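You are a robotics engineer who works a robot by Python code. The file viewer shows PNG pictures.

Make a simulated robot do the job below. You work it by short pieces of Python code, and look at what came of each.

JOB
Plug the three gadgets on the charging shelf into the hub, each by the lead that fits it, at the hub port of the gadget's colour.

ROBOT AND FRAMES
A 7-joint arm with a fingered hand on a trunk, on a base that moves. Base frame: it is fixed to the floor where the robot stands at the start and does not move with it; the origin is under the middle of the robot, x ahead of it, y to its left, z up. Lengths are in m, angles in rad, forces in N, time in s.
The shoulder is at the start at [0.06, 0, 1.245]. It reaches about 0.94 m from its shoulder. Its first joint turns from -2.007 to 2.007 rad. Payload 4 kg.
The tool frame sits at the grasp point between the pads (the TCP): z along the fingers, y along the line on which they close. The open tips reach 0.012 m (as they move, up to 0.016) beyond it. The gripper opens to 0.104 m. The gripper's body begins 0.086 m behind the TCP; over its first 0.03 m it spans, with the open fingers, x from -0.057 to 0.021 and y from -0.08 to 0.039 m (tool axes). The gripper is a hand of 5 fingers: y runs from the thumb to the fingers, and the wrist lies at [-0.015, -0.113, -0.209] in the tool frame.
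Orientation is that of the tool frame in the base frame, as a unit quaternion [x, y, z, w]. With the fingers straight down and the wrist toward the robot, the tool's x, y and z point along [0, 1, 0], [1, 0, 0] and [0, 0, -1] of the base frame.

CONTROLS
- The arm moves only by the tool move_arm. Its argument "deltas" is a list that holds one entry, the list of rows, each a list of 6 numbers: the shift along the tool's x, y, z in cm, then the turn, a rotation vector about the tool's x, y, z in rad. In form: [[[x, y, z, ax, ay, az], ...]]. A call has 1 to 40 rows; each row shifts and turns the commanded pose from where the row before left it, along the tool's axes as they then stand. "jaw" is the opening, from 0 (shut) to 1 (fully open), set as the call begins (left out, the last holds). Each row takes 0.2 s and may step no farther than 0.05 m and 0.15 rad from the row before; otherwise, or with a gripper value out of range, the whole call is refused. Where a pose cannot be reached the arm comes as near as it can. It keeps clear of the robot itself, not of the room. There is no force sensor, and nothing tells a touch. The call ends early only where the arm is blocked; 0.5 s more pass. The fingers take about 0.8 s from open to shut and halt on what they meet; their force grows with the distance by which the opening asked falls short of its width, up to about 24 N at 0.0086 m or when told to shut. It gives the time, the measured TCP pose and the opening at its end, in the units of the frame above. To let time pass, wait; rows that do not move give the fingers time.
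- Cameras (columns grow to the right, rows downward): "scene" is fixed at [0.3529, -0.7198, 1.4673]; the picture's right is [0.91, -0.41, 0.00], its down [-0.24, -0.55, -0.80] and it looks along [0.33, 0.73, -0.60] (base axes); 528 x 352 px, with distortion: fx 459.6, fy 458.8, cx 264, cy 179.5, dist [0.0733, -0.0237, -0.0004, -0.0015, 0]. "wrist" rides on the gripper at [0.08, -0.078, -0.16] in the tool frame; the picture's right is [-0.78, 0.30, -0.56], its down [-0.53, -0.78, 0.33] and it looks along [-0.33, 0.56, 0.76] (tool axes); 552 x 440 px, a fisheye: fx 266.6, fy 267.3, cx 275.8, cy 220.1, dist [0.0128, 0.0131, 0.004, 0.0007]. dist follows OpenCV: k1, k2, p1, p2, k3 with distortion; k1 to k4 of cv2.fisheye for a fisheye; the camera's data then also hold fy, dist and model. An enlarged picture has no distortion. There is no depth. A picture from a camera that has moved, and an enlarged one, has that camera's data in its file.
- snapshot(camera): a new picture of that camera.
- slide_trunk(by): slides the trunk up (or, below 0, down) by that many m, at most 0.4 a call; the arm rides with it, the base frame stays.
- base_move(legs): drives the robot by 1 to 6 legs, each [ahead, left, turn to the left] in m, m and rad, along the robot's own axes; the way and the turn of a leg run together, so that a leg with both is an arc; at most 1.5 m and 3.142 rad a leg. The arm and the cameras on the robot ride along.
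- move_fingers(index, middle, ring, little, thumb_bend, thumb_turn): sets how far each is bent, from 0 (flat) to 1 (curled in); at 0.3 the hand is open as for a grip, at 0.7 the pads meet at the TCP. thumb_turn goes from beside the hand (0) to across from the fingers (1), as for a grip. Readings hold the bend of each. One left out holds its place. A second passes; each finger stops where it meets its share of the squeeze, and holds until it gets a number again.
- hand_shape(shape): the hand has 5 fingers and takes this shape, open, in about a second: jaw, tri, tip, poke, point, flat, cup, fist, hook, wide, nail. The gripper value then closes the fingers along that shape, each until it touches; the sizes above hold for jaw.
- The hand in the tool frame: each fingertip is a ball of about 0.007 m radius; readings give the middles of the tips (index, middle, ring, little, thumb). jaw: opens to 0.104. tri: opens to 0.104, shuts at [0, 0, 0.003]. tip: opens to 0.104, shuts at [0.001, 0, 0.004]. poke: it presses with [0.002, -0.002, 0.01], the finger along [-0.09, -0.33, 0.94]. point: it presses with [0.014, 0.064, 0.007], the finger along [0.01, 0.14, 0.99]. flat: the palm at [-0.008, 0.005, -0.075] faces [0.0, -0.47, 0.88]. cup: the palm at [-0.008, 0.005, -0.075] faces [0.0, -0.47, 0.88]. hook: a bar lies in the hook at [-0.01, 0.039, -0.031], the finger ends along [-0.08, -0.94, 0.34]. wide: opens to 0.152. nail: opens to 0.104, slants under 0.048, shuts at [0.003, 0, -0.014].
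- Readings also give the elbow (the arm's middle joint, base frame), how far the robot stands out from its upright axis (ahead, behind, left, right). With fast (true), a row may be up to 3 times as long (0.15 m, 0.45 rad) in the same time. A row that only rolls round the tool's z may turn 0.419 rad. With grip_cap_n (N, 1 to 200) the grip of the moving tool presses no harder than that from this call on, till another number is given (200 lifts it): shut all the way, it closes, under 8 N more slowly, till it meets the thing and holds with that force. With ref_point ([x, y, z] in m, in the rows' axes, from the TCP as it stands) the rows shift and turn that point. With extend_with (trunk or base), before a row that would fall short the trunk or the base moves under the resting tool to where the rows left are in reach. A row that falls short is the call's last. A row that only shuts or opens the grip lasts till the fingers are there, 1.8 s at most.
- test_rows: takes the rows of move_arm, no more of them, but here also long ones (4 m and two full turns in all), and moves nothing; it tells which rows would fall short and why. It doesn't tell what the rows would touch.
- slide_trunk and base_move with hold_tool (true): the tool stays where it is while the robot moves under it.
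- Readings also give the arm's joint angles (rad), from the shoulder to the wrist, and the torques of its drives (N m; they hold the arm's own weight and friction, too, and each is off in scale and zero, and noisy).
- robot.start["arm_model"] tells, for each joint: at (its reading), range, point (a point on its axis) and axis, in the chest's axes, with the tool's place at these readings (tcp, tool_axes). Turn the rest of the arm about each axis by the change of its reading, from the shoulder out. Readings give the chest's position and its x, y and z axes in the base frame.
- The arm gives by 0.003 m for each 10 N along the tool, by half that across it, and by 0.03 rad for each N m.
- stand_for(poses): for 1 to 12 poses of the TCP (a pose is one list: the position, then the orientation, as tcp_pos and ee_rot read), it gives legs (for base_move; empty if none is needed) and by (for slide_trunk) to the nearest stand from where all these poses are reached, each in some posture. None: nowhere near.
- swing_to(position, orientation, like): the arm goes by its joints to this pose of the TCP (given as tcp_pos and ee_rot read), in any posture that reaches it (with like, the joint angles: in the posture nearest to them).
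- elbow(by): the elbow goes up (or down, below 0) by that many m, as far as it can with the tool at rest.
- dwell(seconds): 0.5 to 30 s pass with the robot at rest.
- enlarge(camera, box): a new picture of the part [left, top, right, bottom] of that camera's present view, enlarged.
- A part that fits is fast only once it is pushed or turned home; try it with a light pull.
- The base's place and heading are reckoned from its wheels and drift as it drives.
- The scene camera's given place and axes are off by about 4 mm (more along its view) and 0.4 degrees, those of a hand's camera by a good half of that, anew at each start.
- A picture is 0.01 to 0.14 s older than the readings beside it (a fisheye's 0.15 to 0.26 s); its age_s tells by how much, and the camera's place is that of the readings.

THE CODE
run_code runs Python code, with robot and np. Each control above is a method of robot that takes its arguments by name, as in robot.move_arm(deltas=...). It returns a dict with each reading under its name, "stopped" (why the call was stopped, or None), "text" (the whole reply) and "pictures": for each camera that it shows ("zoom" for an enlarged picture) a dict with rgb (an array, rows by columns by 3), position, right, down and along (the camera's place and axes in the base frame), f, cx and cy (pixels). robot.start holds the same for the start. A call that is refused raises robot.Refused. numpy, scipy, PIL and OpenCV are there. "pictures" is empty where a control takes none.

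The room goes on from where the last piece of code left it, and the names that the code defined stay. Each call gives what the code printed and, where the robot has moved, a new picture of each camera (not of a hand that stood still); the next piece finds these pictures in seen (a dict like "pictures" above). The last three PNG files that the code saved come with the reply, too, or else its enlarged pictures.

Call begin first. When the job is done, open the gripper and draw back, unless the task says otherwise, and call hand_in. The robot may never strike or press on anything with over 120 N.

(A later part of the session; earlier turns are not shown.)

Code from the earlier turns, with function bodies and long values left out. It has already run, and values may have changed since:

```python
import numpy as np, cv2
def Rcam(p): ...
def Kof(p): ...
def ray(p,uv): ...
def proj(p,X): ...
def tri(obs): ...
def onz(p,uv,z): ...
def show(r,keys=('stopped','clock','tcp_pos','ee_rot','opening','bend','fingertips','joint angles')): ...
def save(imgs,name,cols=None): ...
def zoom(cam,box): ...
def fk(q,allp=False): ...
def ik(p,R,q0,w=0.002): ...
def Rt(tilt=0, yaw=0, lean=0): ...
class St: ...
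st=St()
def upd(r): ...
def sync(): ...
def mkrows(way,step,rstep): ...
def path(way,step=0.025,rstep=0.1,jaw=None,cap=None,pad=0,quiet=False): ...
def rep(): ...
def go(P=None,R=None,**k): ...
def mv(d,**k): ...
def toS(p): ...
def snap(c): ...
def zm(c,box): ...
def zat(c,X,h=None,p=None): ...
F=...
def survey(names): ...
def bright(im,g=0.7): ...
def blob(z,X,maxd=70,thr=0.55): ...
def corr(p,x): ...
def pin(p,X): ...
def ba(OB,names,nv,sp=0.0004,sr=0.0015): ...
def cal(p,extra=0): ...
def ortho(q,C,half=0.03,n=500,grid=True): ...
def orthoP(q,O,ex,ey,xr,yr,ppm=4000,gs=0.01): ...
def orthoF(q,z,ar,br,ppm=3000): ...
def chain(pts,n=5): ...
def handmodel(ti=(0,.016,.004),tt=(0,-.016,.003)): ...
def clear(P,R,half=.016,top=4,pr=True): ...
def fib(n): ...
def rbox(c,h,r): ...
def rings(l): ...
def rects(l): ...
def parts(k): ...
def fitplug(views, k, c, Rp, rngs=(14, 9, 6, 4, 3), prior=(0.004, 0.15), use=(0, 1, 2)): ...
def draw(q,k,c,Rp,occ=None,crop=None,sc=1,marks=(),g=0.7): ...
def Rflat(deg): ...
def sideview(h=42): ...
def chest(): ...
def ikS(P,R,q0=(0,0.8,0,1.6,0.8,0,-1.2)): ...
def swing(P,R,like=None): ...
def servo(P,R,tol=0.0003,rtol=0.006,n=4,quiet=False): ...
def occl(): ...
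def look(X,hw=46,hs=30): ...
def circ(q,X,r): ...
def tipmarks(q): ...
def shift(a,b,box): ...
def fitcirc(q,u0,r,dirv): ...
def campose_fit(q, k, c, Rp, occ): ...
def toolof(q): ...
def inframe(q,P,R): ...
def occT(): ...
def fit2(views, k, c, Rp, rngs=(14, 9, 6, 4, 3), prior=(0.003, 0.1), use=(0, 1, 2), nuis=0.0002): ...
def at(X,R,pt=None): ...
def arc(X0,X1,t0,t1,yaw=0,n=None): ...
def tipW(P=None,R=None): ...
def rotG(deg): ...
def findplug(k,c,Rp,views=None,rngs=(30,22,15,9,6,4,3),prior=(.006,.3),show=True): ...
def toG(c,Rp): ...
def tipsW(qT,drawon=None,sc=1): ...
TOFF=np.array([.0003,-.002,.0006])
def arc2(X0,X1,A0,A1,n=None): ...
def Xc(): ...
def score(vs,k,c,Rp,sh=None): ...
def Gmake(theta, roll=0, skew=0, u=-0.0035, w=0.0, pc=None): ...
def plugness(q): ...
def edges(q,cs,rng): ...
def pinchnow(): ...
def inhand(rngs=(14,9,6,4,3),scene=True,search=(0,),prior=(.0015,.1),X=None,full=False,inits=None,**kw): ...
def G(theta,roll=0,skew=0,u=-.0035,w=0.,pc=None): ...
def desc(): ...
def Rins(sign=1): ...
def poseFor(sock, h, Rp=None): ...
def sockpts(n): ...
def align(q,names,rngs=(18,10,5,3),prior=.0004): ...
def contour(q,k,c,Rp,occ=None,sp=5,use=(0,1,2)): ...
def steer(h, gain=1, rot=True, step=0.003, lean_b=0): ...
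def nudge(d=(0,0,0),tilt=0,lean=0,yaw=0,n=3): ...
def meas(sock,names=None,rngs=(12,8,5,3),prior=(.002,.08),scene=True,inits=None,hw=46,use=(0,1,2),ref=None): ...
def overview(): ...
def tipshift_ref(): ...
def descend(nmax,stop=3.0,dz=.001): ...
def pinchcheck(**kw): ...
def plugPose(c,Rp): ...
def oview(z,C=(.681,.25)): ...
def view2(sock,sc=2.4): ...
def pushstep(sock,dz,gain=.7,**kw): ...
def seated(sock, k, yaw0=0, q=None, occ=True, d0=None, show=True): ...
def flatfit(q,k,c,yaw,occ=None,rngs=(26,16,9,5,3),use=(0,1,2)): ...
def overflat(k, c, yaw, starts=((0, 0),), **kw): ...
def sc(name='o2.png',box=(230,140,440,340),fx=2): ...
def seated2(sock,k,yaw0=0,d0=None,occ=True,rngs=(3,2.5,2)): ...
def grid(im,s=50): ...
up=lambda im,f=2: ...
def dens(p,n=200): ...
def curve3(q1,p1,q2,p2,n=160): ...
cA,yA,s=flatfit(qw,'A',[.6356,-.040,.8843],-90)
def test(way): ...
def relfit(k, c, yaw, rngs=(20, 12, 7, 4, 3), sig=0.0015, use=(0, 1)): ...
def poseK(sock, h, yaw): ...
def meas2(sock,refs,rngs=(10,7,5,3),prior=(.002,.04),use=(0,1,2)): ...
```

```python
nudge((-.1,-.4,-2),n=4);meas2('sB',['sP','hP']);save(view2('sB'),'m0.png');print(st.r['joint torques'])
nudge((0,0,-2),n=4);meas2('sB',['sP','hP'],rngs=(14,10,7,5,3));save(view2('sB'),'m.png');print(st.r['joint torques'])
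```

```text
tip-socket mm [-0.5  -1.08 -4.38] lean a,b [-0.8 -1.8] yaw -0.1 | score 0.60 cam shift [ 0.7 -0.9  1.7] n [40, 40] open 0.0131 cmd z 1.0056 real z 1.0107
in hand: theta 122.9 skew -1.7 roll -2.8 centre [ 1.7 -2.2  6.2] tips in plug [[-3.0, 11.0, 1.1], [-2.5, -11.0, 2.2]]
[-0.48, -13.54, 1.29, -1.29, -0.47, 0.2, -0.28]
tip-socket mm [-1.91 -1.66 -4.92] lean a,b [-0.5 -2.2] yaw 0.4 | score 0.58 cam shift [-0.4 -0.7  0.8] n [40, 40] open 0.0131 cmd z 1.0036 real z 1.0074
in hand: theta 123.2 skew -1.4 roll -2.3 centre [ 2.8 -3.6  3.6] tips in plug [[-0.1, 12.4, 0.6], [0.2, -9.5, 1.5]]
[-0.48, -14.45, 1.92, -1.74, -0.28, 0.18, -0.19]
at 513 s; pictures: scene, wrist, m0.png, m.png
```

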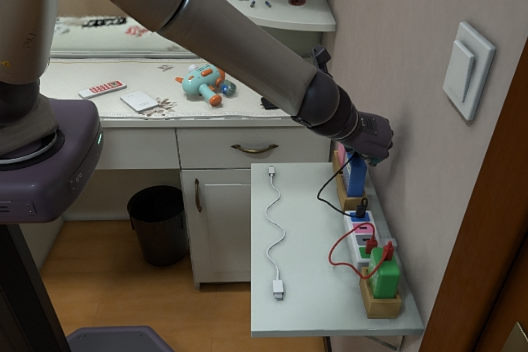

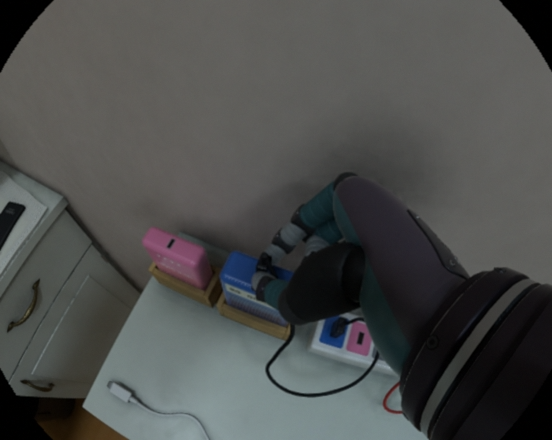

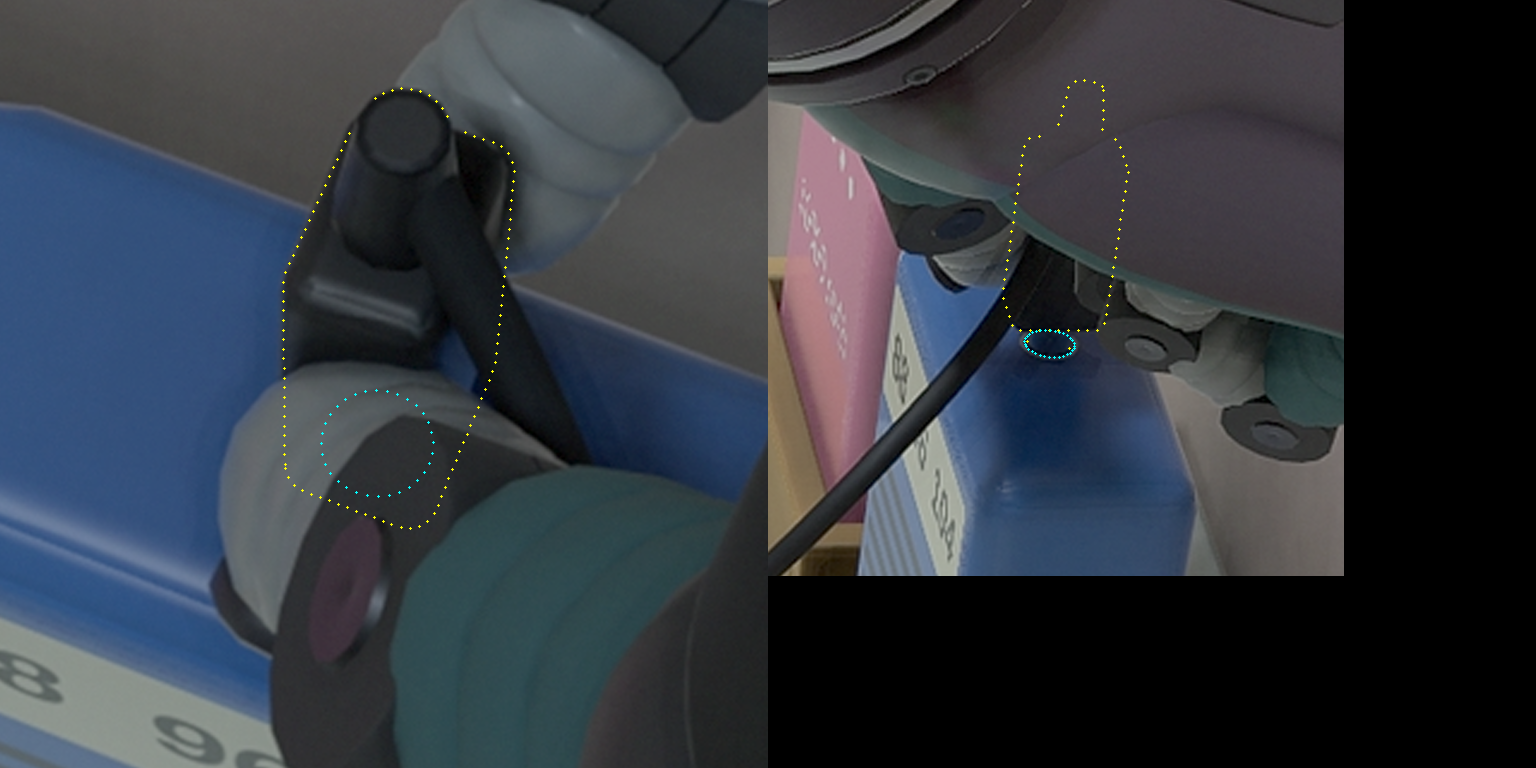

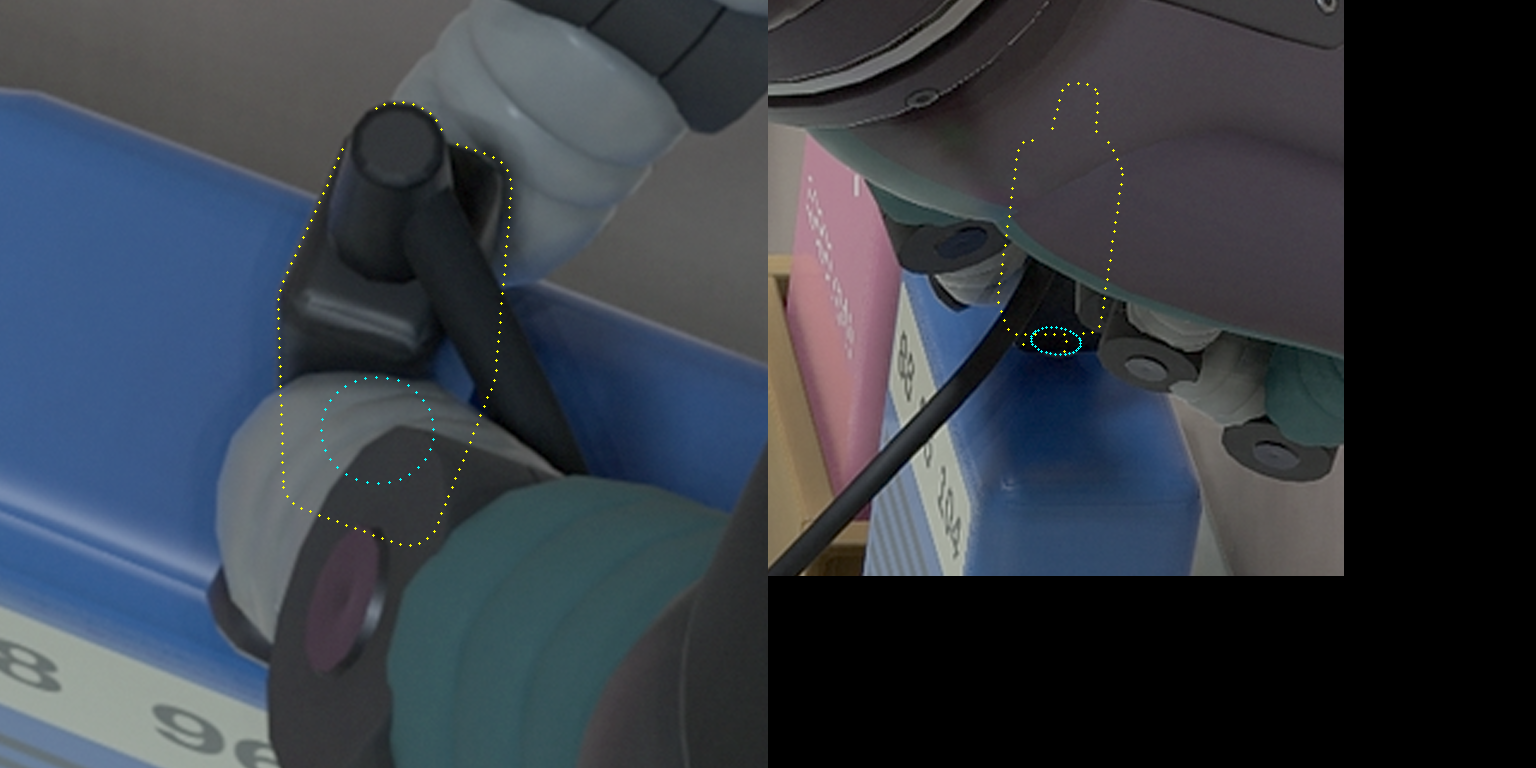

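```python
st.gc=np.array([.0015,-.002,.0066])
ims=[]
for d in (1.8,1.5):
    nudge((0,0,-d),n=3);meas2('sB',['sP','hP'],rngs=(6,4,3));ims.append(view2('sB')[1]);print(st.r['joint torques'])
save(ims,'m.png')
```

```text
tip-socket mm [-1.37 -1.32 -5.86] lean a,b [-0.4 -1.1] yaw 0.2 | score 0.59 cam shift [ 0.3 -0.6  0.7] n [40, 40] open 0.0131 cmd z 1.0018 real z 1.0067
in hand: theta 122.1 skew -1.1 roll -2.5 centre [ 2.8 -3.3  3.8] tips in plug [[-0.3, 12.1, 0.7], [-0.1, -9.8, 1.7]]
[-0.34, -14.35, 1.4, -1.68, -0.39, 0.1, -0.22]
tip-socket mm [-2.5  -1.71 -4.02] lean a,b [-0.  -0.8] yaw 0.6 | score 0.58 cam shift [-0.7 -2.  -0.1] n [40, 40] open 0.0132 cmd z 1.0003 real z 1.0061
in hand: theta 122.0 skew -0.9 roll -2.0 centre [ 3.9 -4.4  1.7] tips in plug [[2.1, 13.3, 0.6], [2.3, -8.7, 1.4]]
[-0.44, -12.95, 0.91, -0.96, -0.6, 0.11, -0.31]
at 516 s; pictures: scene, wrist, m.png
```

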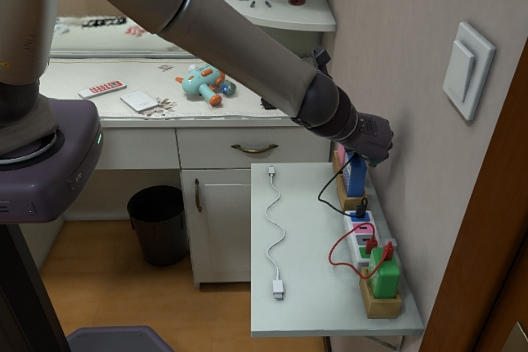

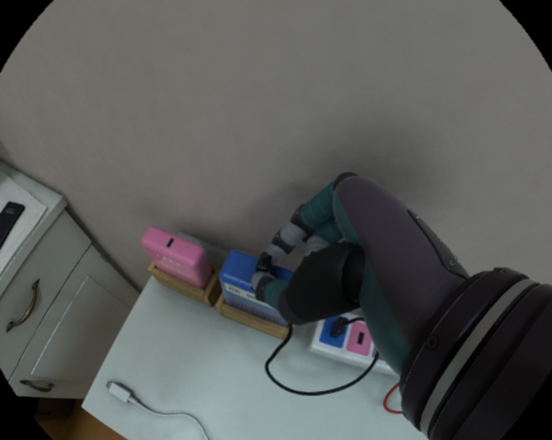

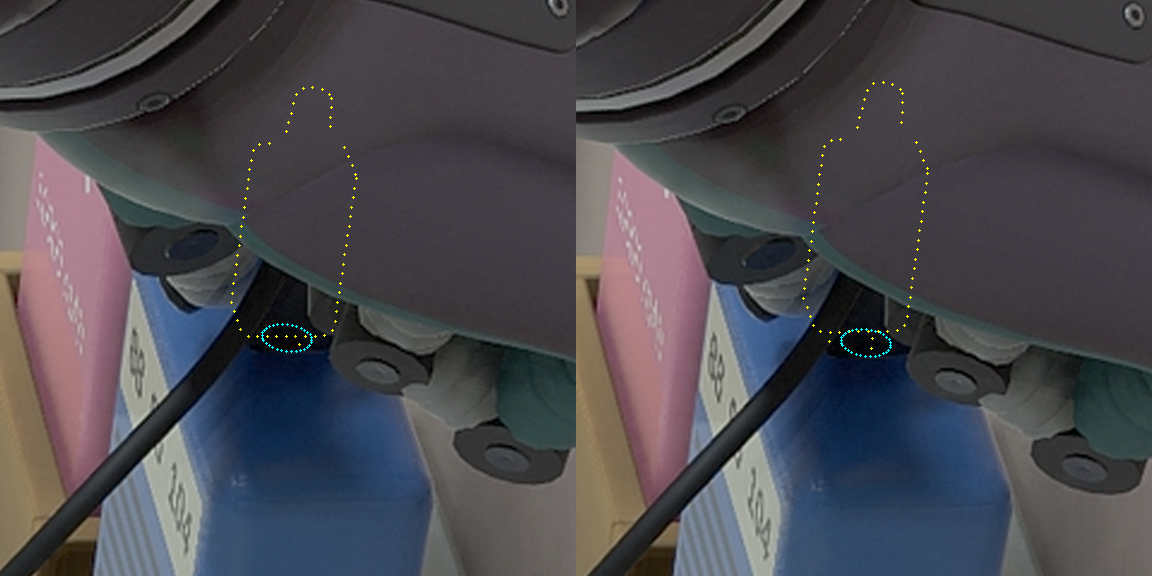

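```python
ims=[]
def shot(sock,h=.008,hw=16,f=1.1): return up(bright(zat('scene',F[sock]+[0,0,h],hw)['rgb']),f)
ims.append(shot('sB'))
nudge((0,0,7),n=6);upd(robot.dwell(seconds=.5));print(st.r['joint torques'],st.P,st.cP);ims.append(shot('sB'))
nudge((0,0,3.5),n=4);upd(robot.dwell(seconds=.5));print(st.r['joint torques'],st.P,st.cP);ims.append(shot('sB'))
save(ims,'m0.png')
nudge((0,0,-3),n=4);go(jaw=.22,pad=4,quiet=True);st.zmin=None
mv([0,0,.035],step=.005,quiet=True);go(st.cP+[-.03,.02,.04],Rt(0),step=.012,pad=1)
upd(robot.dwell(seconds=1))
a=seated2('sB','K',occ=False,d0=.0088);save([a,shot('sB',.015,20,1.3)],'m.png');sc()
```

```text
[-0.39, -17.62, 3.08, -3.44, 0.17, 0.22, 0.0] [0.7903 0.1768 1.0083] [0.7921 0.1776 1.0073]
[0.53, -18.84, 3.49, -5.04, 0.43, -0.15, 0.04] [0.7933 0.1779 1.0097] [0.7921 0.1776 1.0108]
P [0.7606 0.1984 1.0823] err mm [-1.6  0.7 -0.5] rot deg [ 0.03 -0.16  0.06] open 0.0244 q [-0.393, 0.428, -0.274, 1.758, 0.019, 0.328, 0.161]
sB: depth 9.34 of 9.0 mm, yaw 3.4, lean [-0.2 -0.2]
at 529 s; pictures: scene, wrist, m0.png, m.png, o2.png
```

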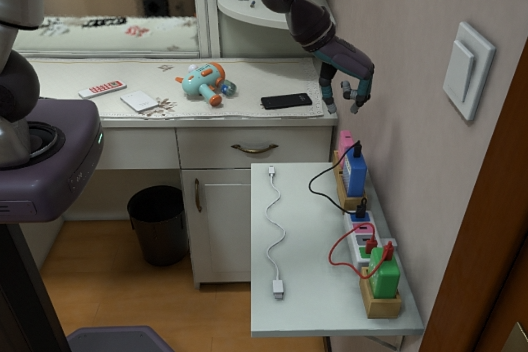

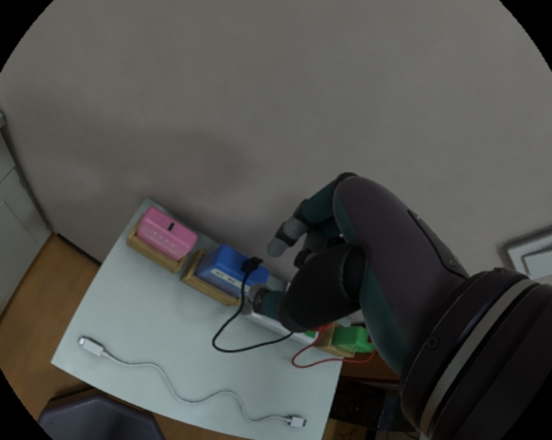

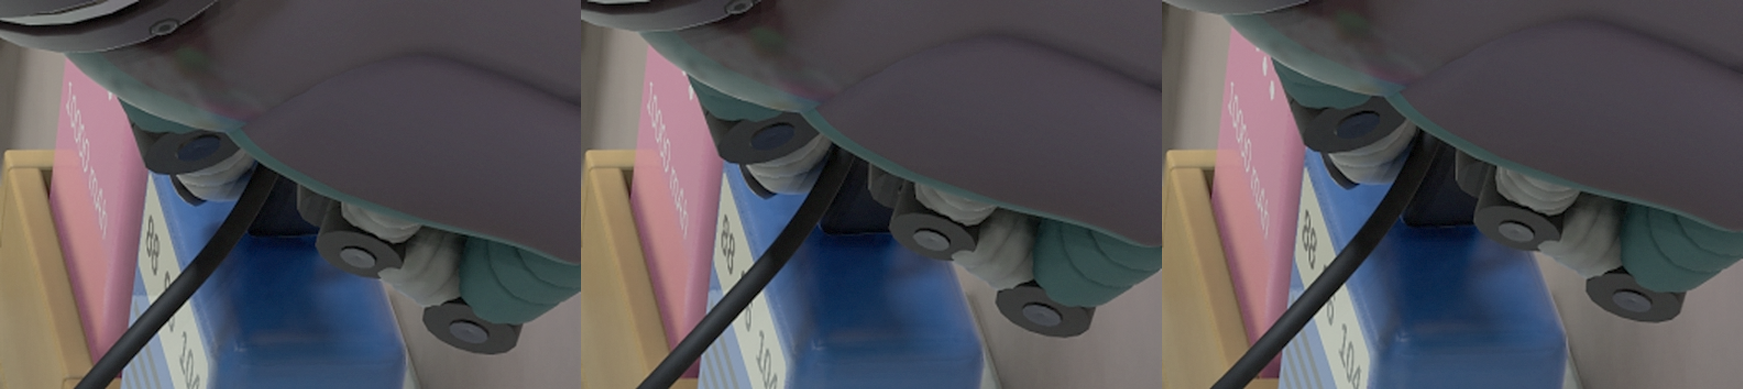

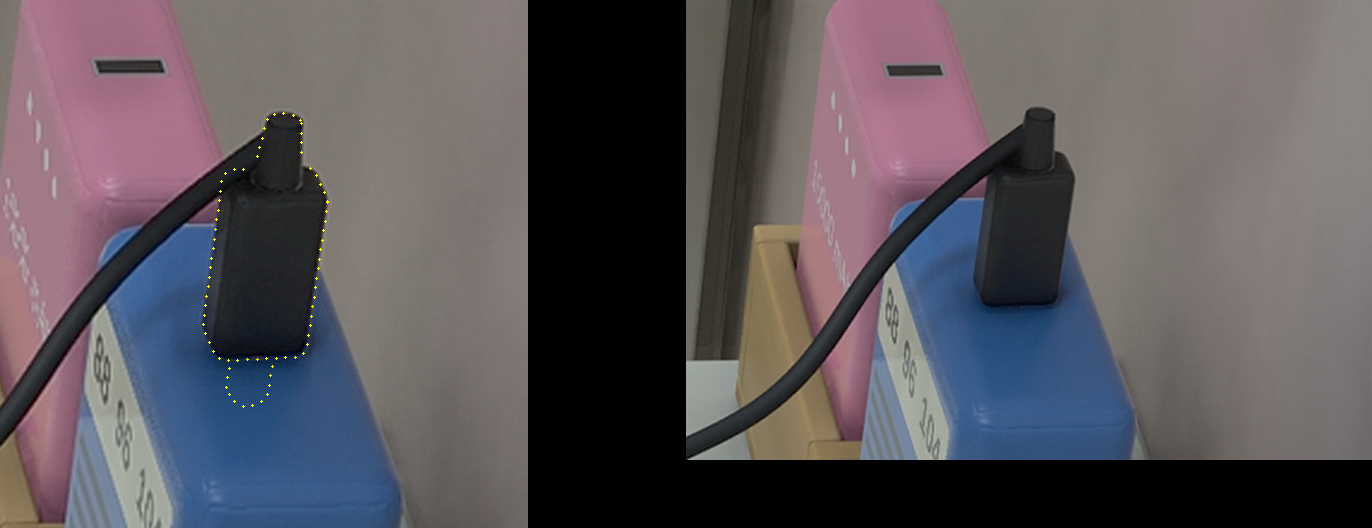

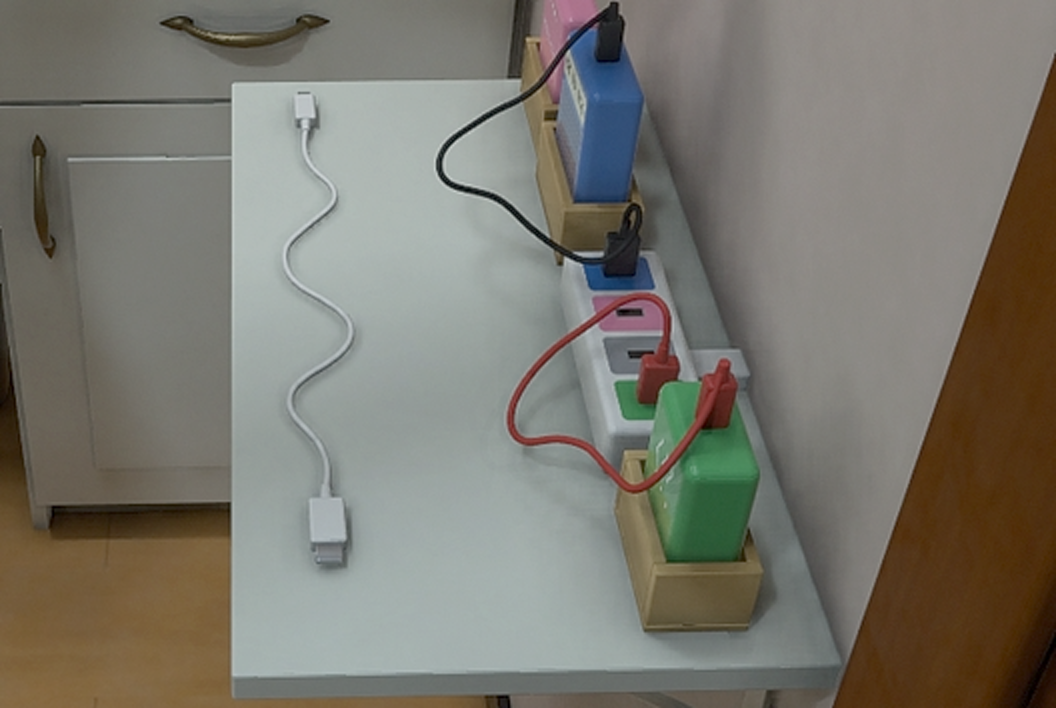

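```python
path([([.70,.12,1.09],Rt(0)),([.69,-.03,1.03],Rt(0))],step=.02,pad=2);upd(robot.dwell(seconds=.5));print(st.r['elbow'])
qs2=cal(zm('scene',[285,135,415,265]));qw2=cal(zm('wrist',[70,90,270,290]))
save([grid(up(bright(qs2['rgb'])),100)],'m.png');save([grid(up(bright(qw2['rgb'])),100)],'m2.png')
```

```text
P [ 0.6896 -0.0304  1.0293] err mm [-0.4 -0.4 -0.7] rot deg [ 0.03 -0.16  0.06] open 0.0244 q [0.745, 0.442, 0.4, 1.958, 0.492, 0.197, -0.892]
[0.3105, -0.123, 1.4876]
at 533 s; pictures: scene, wrist, m.png, m2.png
```

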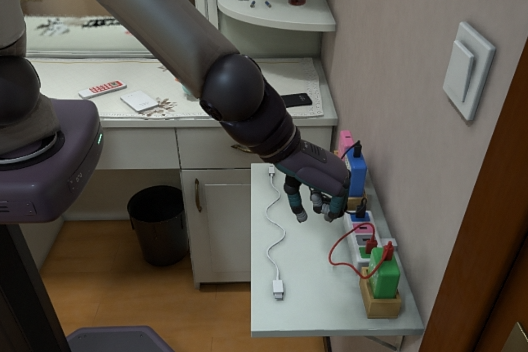

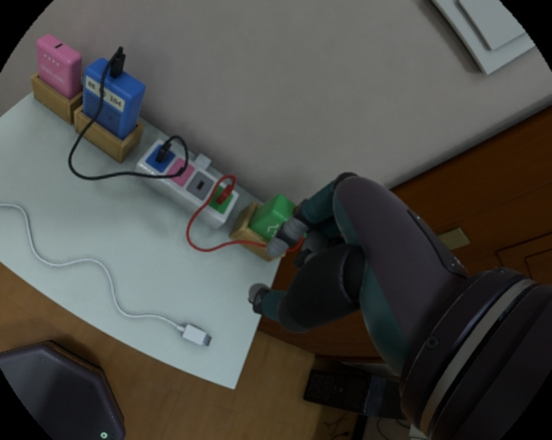

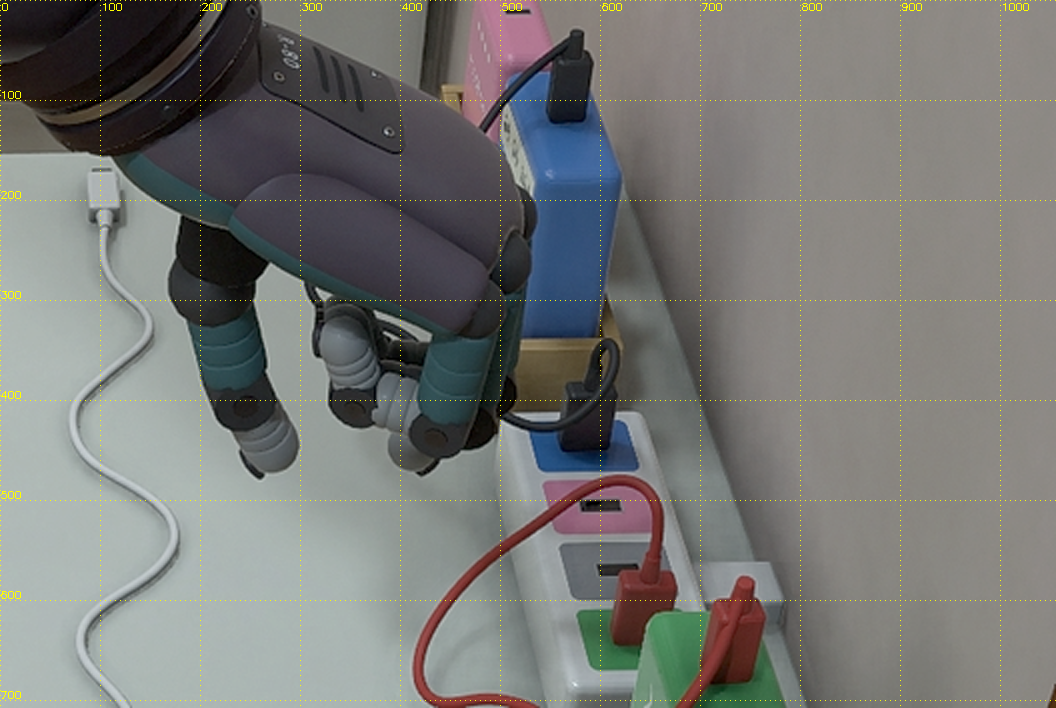

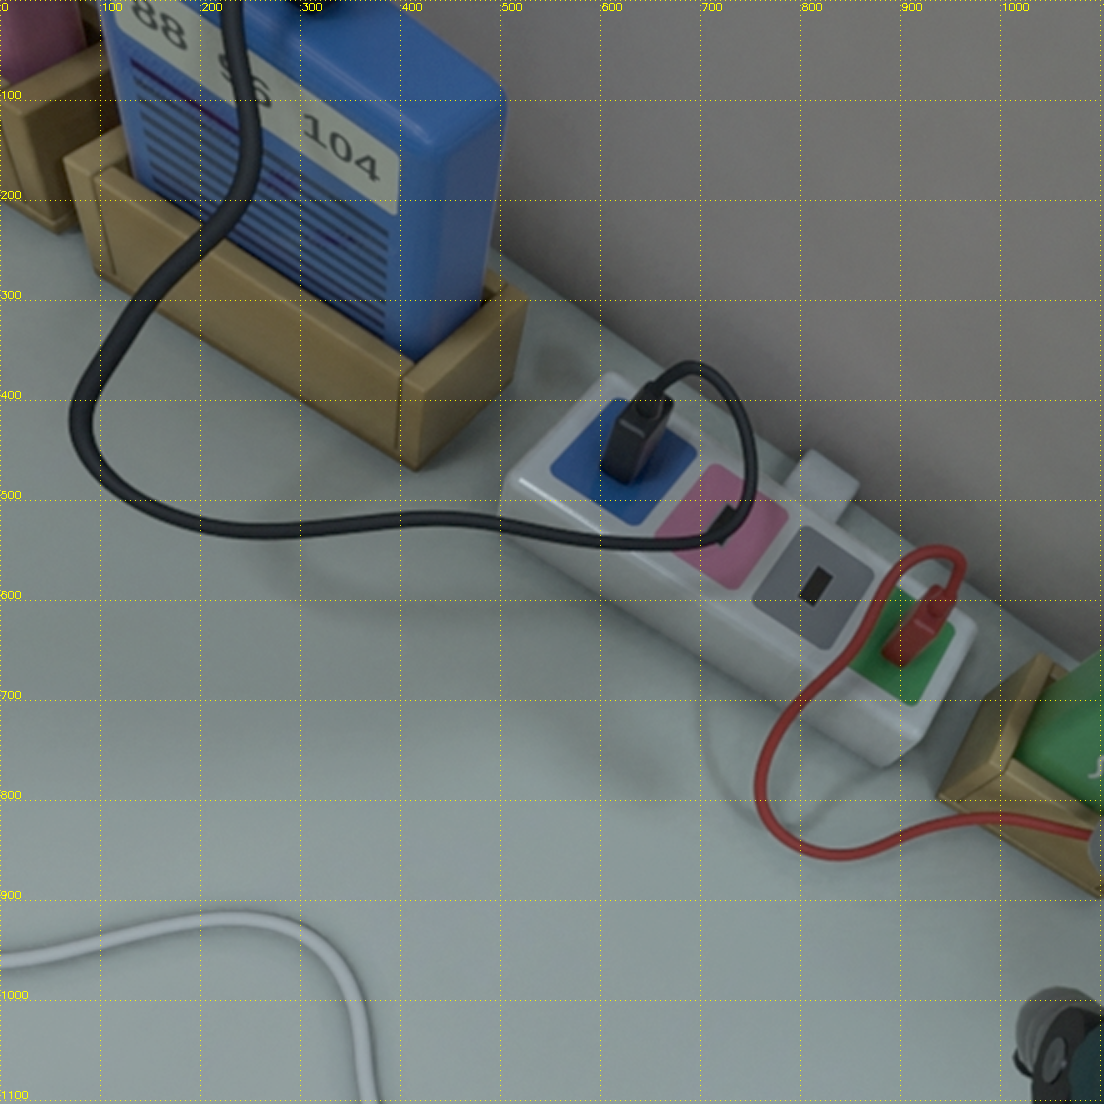

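```python
qs3=cal(zm('scene',[230,140,440,340]))
bs=[(625,228),(629,212),(635,206),(639,220),(633,243),(615,257),(590,261),(565,253),(540,235),(510,208),(490,195),(460,187),(441,165),(452,140),(490,115),(525,97),(548,75),(570,40)]
bw=[(652,392),(670,375),(692,367),(725,390),(747,440),(748,500),(725,535),(680,545),(600,541),(500,524),(430,518),(330,527),(240,531),(150,507),(95,460),(82,410),(110,345),(160,280),(225,215),(250,150),(240,70),(232,0)]
CB=curve3(qs3,bs,qw2,bw);print(CB[::7].round(3))
st.col='white';qw=cal(zat('wrist',cA,46));cA,yA,s=flatfit(qw,'A',[.6356,-.040,.8843],-90);print(cA,yA,s)
```

```text
[[0.791 0.097 0.943]
 [0.791 0.093 0.959]
 [0.792 0.08  0.96 ]
 [0.788 0.072 0.954]
 [0.779 0.065 0.952]
 [0.769 0.063 0.951]
 [0.759 0.066 0.95 ]
 [0.751 0.073 0.95 ]
 [0.744 0.081 0.953]
 [0.738 0.089 0.955]
 [0.732 0.1   0.954]
 [0.726 0.109 0.954]
 [0.719 0.117 0.951]
 [0.713 0.125 0.947]
 [0.705 0.132 0.949]
 [0.702 0.141 0.946]
 [0.705 0.154 0.936]
 [0.705 0.162 0.942]
 [0.712 0.166 0.951]
 [0.721 0.166 0.959]
 [0.73  0.166 0.965]
 [0.74  0.164 0.972]
 [0.748 0.163 0.979]
 [0.756 0.166 0.986]
 [0.763 0.173 0.992]
 [0.768 0.177 0.998]]
[ 0.636  -0.0404  0.8843] -90.18349104532447 0.871524806287695
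at 533 s; pictures: 1410_zoom.png, 1412_zoom.png
```

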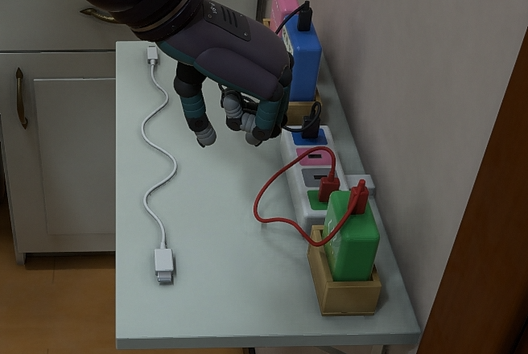

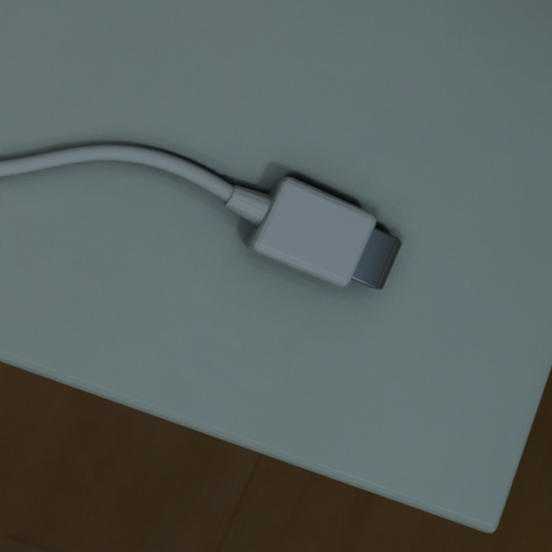

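```python
st.k='A';st.col='white'
Rg=Rt(-71,yA+90);Xg=cA+Rflat(yA)@[-.006,0,.0028];clear(at(Xg,Rg),Rg,.02,6)
W=[(at(Xg+[0,0,.13],Rt(-20)),Rt(-20)),(at(Xg+[0,0,.10],Rg),Rg),(at(Xg+[0,0,.05],Rg),Rg)];test(W+[(at(Xg,Rg),Rg)])
path(W,jaw=.23,step=.015,rstep=.1,pad=1);print(st.r['elbow'])
tp,im=relfit('A',cA,yA);save([im,up(bright(zat('scene',Xg+[0,0,.02],30)['rgb']),1.6)],'m.png')
```

```text
clear [(0.5, 'index', 'shelf'), (0.6, 'thumb', 'shelf'), (14.4, 'cam', 'shelf'), (16.1, 'palm', 'shelf'), (21.2, 'mid', 'shelf'), (37.5, 'wrist', 'shelf')]
every row is in reach
fingertips at the last pose, as now bent (base frame): [[0.592, -0.287, 0.888], [0.589, -0.237, 0.912], [0.587, -0.232, 0.931], [0.586, -0.23, 0.943], [0.556, -0.271, 0.888]]
P [ 0.6386 -0.0312  0.9391] err mm [ 0.5 -0.6  0.1] rot deg [-0.23 -0.12  0.08] open 0.0244 q [-0.756, 1.121, -0.595, 2.126, 1.269, -0.805, -1.187]
[0.5422, 0.1229, 1.32]
shift [-0.1  0.4 -1.6] tips in plug [[-5.4, 18.9, 52.9], [-7.4, -18.7, 52.6]] cmd [-6.  -0.  52.8]
at 538 s; pictures: scene, wrist, m.png
```

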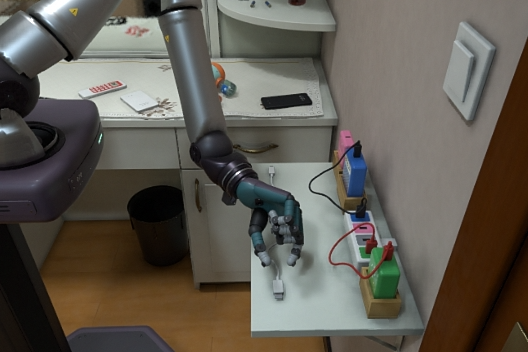

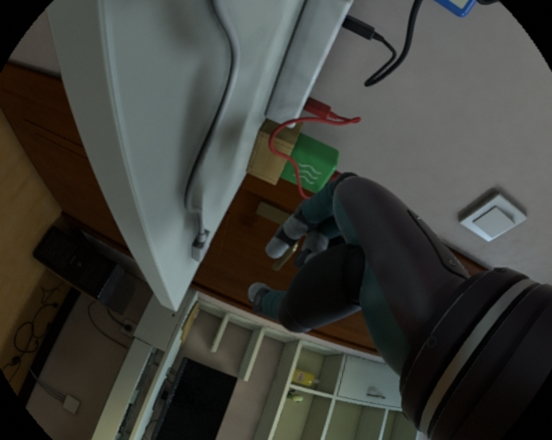

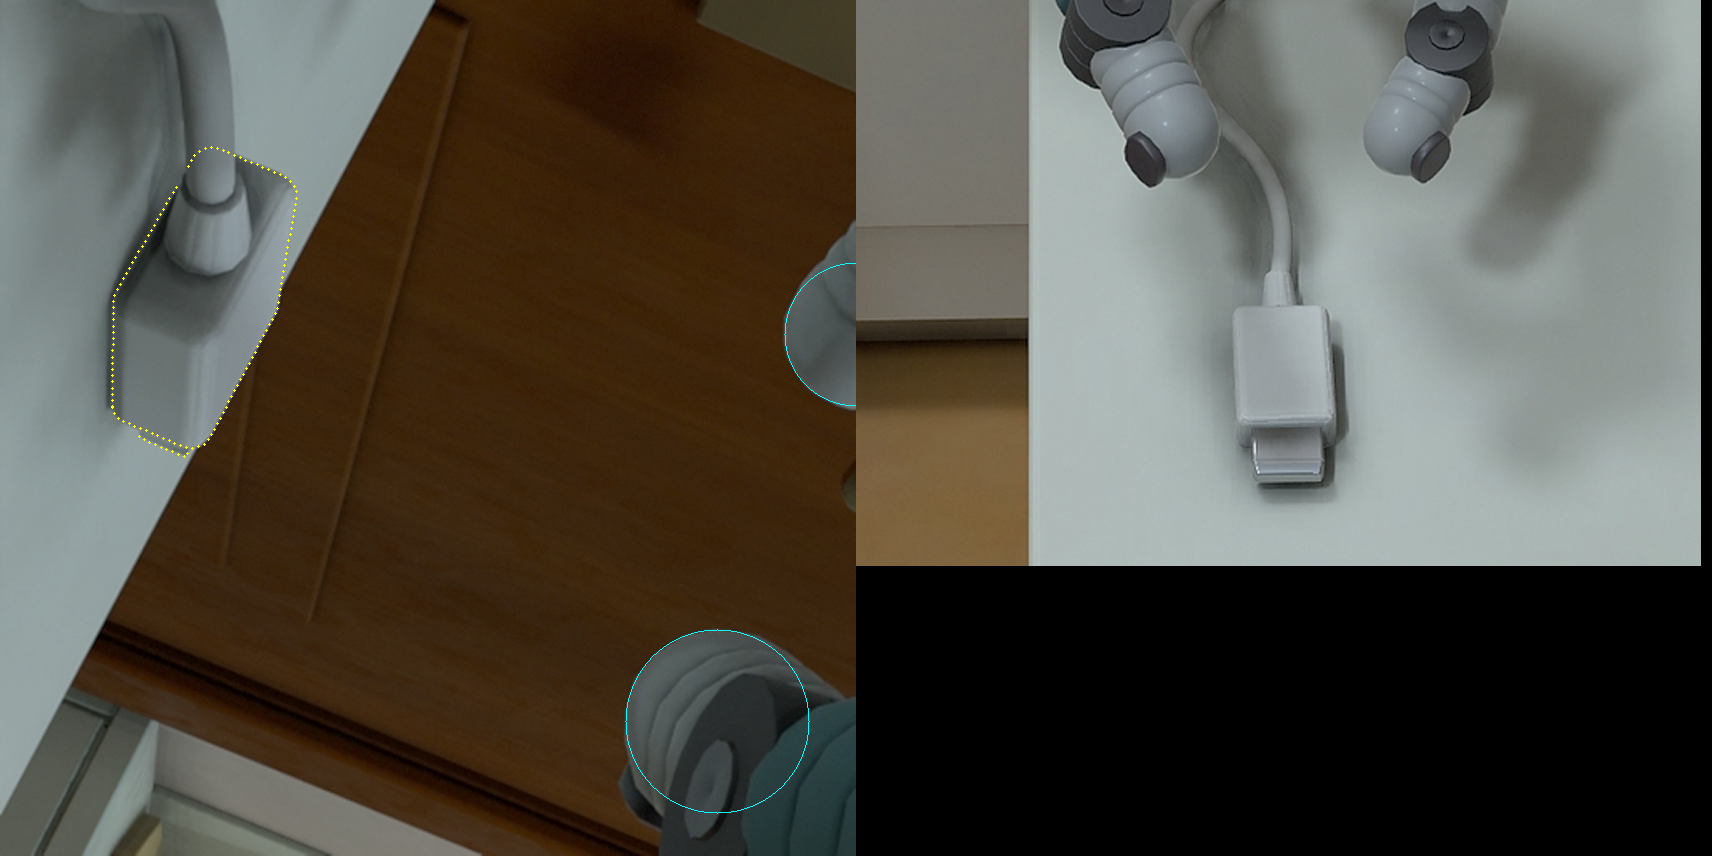

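```python
print(st.r['joint torques'])
go(at(Xg+[0,0,.028],Rg),Rg,step=.005,pad=1);print(st.r['joint torques']);a=sc(None,(200,150,340,320),1.6)
go(at(Xg+[0,0,.010],Rg),Rg,step=.003,pad=1);print(st.r['joint torques']);b=sc(None,(200,150,340,320),1.6);save([a,b],'m0.png')
def tipsS(q):
    im=up(bright(q['rgb']),1.6);ft=np.array(st.r['fingertips'])
    for j in(0,4):
        X=st.cP+st.cR@(ft[j]+TOFF);u=(pin(q,X)+.5)*1.6;cv2.circle(im,tuple(u.round().astype(int)),int(1.6*.007*q['f']/((X-q['position'])@q['along'])),(0,255,255),1)
    return im
save([tipsS(cal(zat('scene',Xg,30)))],'m.png')
```

```text
[0.35, -16.17, -3.47, 0.45, 0.31, -1.13, 0.09]
P [ 0.6385 -0.0307  0.9149] err mm [ 0.5 -0.  -2.1] rot deg [-0.31 -0.07  0.04] open 0.0244 q [-0.738, 1.19, -0.567, 2.091, 1.274, -0.82, -1.148]
[0.61, -16.07, -3.42, 0.37, 0.35, -1.17, 0.1]
P [ 0.6379 -0.0307  0.898 ] err mm [-0.1 -0.1 -1. ] rot deg [-0.31 -0.07  0.04] open 0.0244 q [-0.726, 1.241, -0.545, 2.063, 1.281, -0.833, -1.124]
[0.67, -16.33, -3.5, 0.64, 0.47, -1.19, 0.13]
at 541 s; pictures: scene, wrist, m0.png, m.png
```

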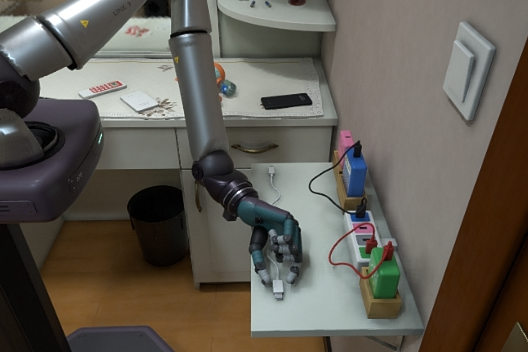

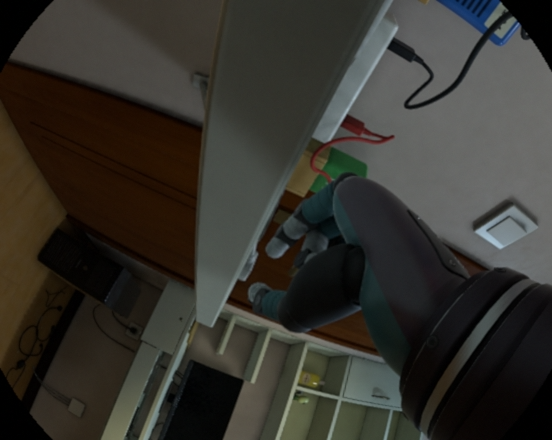

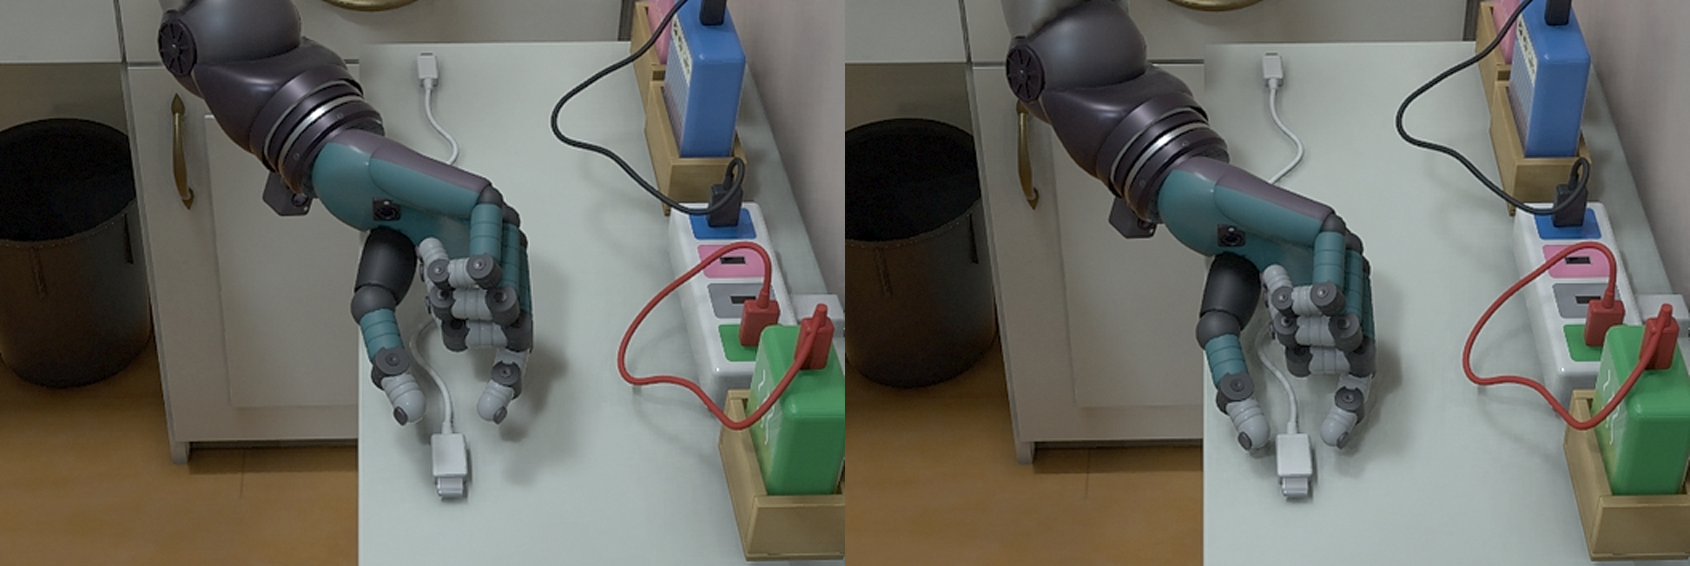

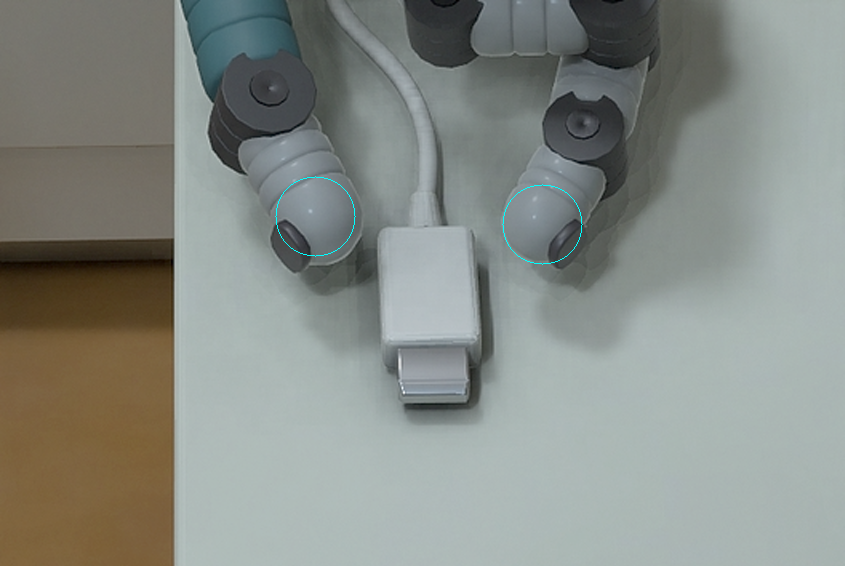

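```python
ims=[]
for h in (.002,.001,0,-.0008):
    go(at(Xg+[0,-.0003,h],Rg),Rg,step=.002,pad=1,quiet=True);upd(robot.dwell(seconds=.5));print(h,st.r['joint torques'],st.r['opening'],st.P,st.r['fingertips'][0],st.r['fingertips'][4]);ims.append(tipsS(cal(zat('scene',Xg,30)))[120:440,180:680])
    if abs(st.r['opening']-.0244)>.001: break
save(ims,'m.png',2)
```

```text
0.002 [0.34, -16.91, -3.46, 1.02, 0.41, -1.09, 0.07] 0.0244 [ 0.6365 -0.0301  0.8905] [-0.0002, 0.0187, 0.0041] [-0.0008, -0.0201, 0.0022]
0.001 [0.21, -16.89, -3.61, 1.01, 0.43, -1.1, 0.08] 0.0244 [ 0.6378 -0.03    0.8903] [-0.0002, 0.0187, 0.0041] [-0.0008, -0.0201, 0.0022]
0 [0.23, -16.95, -3.66, 1.0, 0.39, -1.08, 0.08] 0.0244 [ 0.6372 -0.0306  0.8897] [-0.0002, 0.0187, 0.0041] [-0.0008, -0.0201, 0.0022]
-0.0008 [0.23, -17.03, -3.45, 0.81, 0.43, -1.05, 0.1] 0.0241 [ 0.6376 -0.0317  0.8885] [-0.0002, 0.0187, 0.0041] [-0.0008, -0.0201, 0.0022]
at 546 s; pictures: scene, wrist, m.png
```

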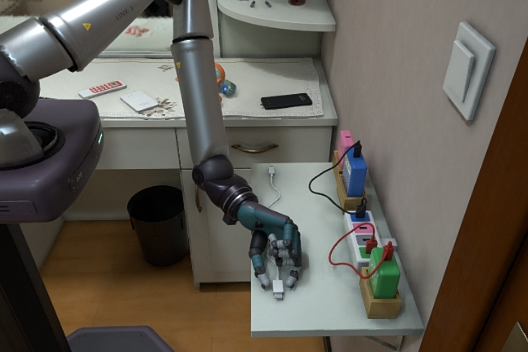

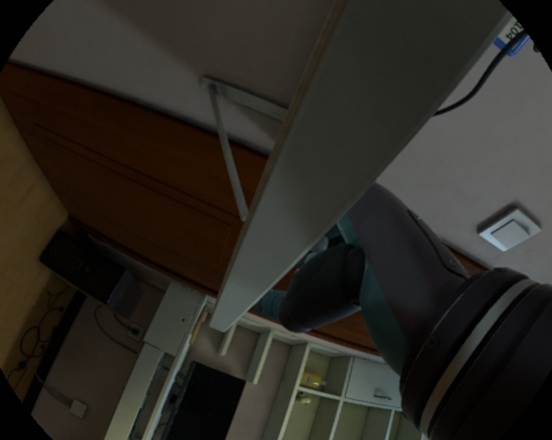

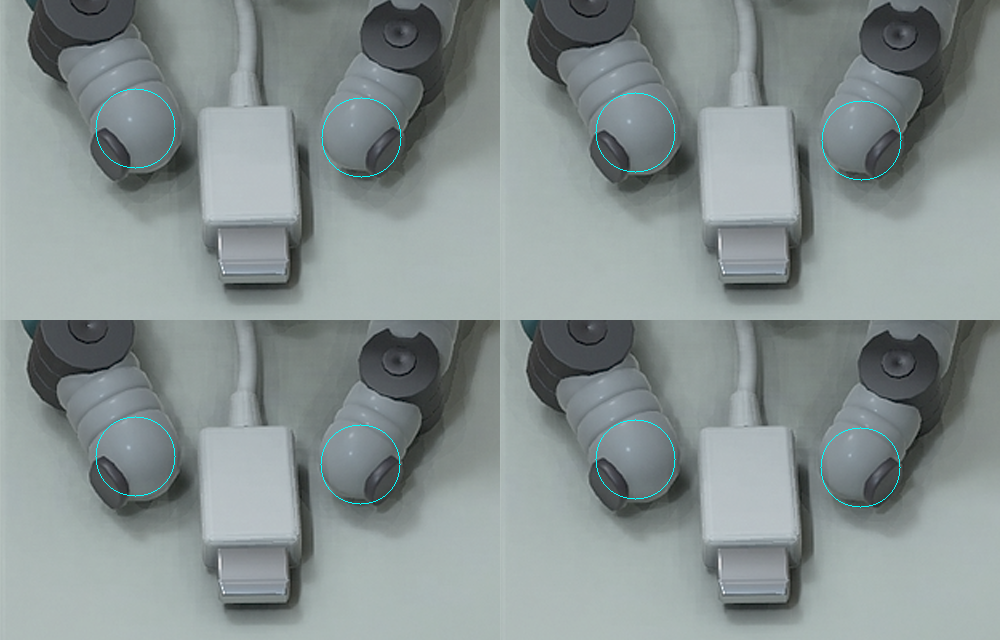

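```python
ims=[]
for h in (-.0016,-.0024,-.0032):
    go(at(Xg+[-.0003,-.0008,h],Rg),Rg,step=.002,pad=1,quiet=True);upd(robot.dwell(seconds=.5));print(h,st.r['joint torques'],st.r['opening'],st.P,st.r['fingertips'][0],st.r['fingertips'][4]);ims.append(tipsS(cal(zat('scene',Xg,30)))[120:440,180:680])
    if abs(st.r['opening']-.0244)>.001 or st.r['joint torques'][1]>-16.1: break
save(ims,'m.png',2)
```

```text
-0.0016 [0.54, -16.9, -3.37, 1.09, 0.42, -1.0, 0.1] 0.0248 [ 0.6375 -0.0318  0.8881] [-0.0002, 0.0187, 0.0041] [-0.0008, -0.0201, 0.0022]
-0.0024 [0.21, -16.81, -3.0, 0.98, 0.33, -0.64, 0.12] 0.0266 [ 0.6384 -0.0315  0.8878] [-0.0002, 0.0187, 0.0041] [0.0, -0.02, 0.002]
at 549 s; pictures: scene, wrist, m.png
```

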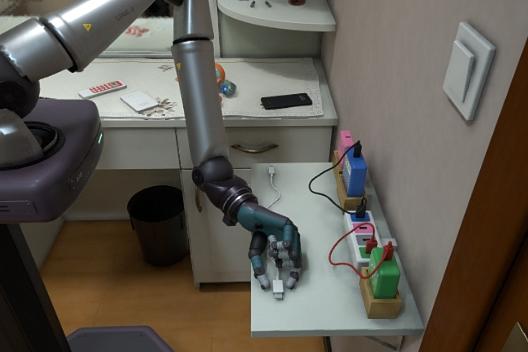

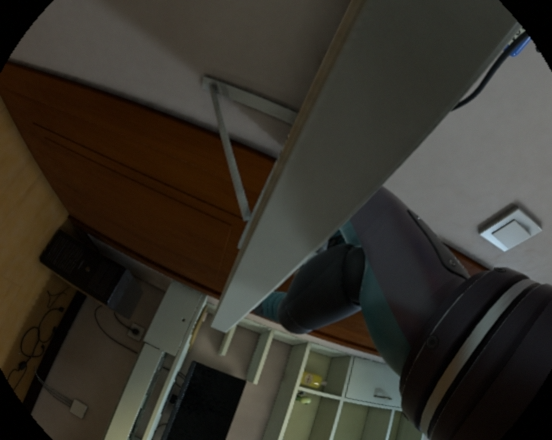

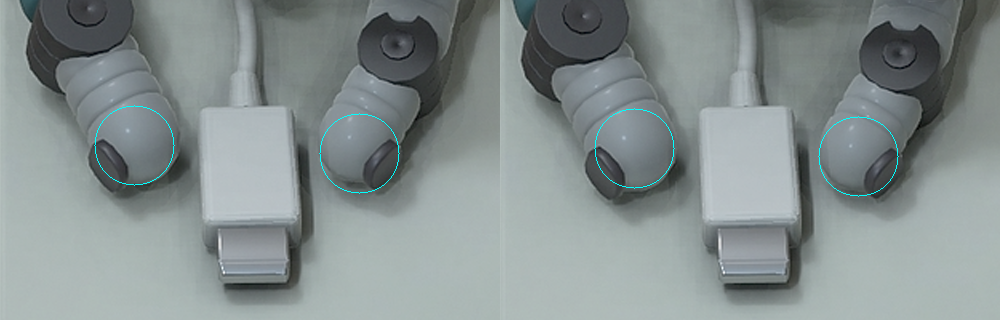

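```python
mv([0,0,.0003],quiet=True)
go(jaw=0,cap=8,pad=6,quiet=True);print(st.r['opening'],st.r['fingertips'],st.r['joint torques'])
save([tipsS(cal(zat('scene',Xg,30)))],'m0.png')
mv([0,0,.004],step=.001,quiet=True);mv([0,0,.02],step=.003,quiet=True);mv([0,0,.025],step=.006,pad=1);print(st.r['fingertips'])
st.gc,st.gR=G(109,u=-.0055,w=.0025)
ims=inhand(search=(0,-6,6),full=True);save(ims,'m.png')
```

```text
0.0191 [[0.0009, 0.0128, 0.0034], [-0.0086, -0.002, -0.0595], [-0.0243, -0.0051, -0.0644], [-0.0368, -0.005, -0.0697], [0.0003, -0.0148, 0.002]] [0.33, -16.12, -2.57, 1.12, 0.39, -0.38, 0.17]
P [ 0.6374 -0.0308  0.9352] err mm [-0.3  0.6 -0.7] rot deg [-0.31 -0.07  0.04] open 0.0165 q [-0.745, 1.131, -0.588, 2.122, 1.26, -0.812, -1.176]
[[0.0016, 0.013, 0.004], [-0.0073, -0.0045, -0.0538], [-0.025, -0.0051, -0.0611], [-0.037, -0.0072, -0.0677], [-0.0016, -0.0167, 0.0011]]
in hand: theta 110.7 skew 0.3 roll 3.4 centre [ 0.  -3.8  8. ] tips in plug [[-3.8, 14.8, 0.3], [-4.6, -12.5, 2.1]]
  score 0.82 shift [array([-0.2,  0.5, -0.4])] t 556.0
at 556 s; pictures: scene, wrist, m0.png, m.png
```

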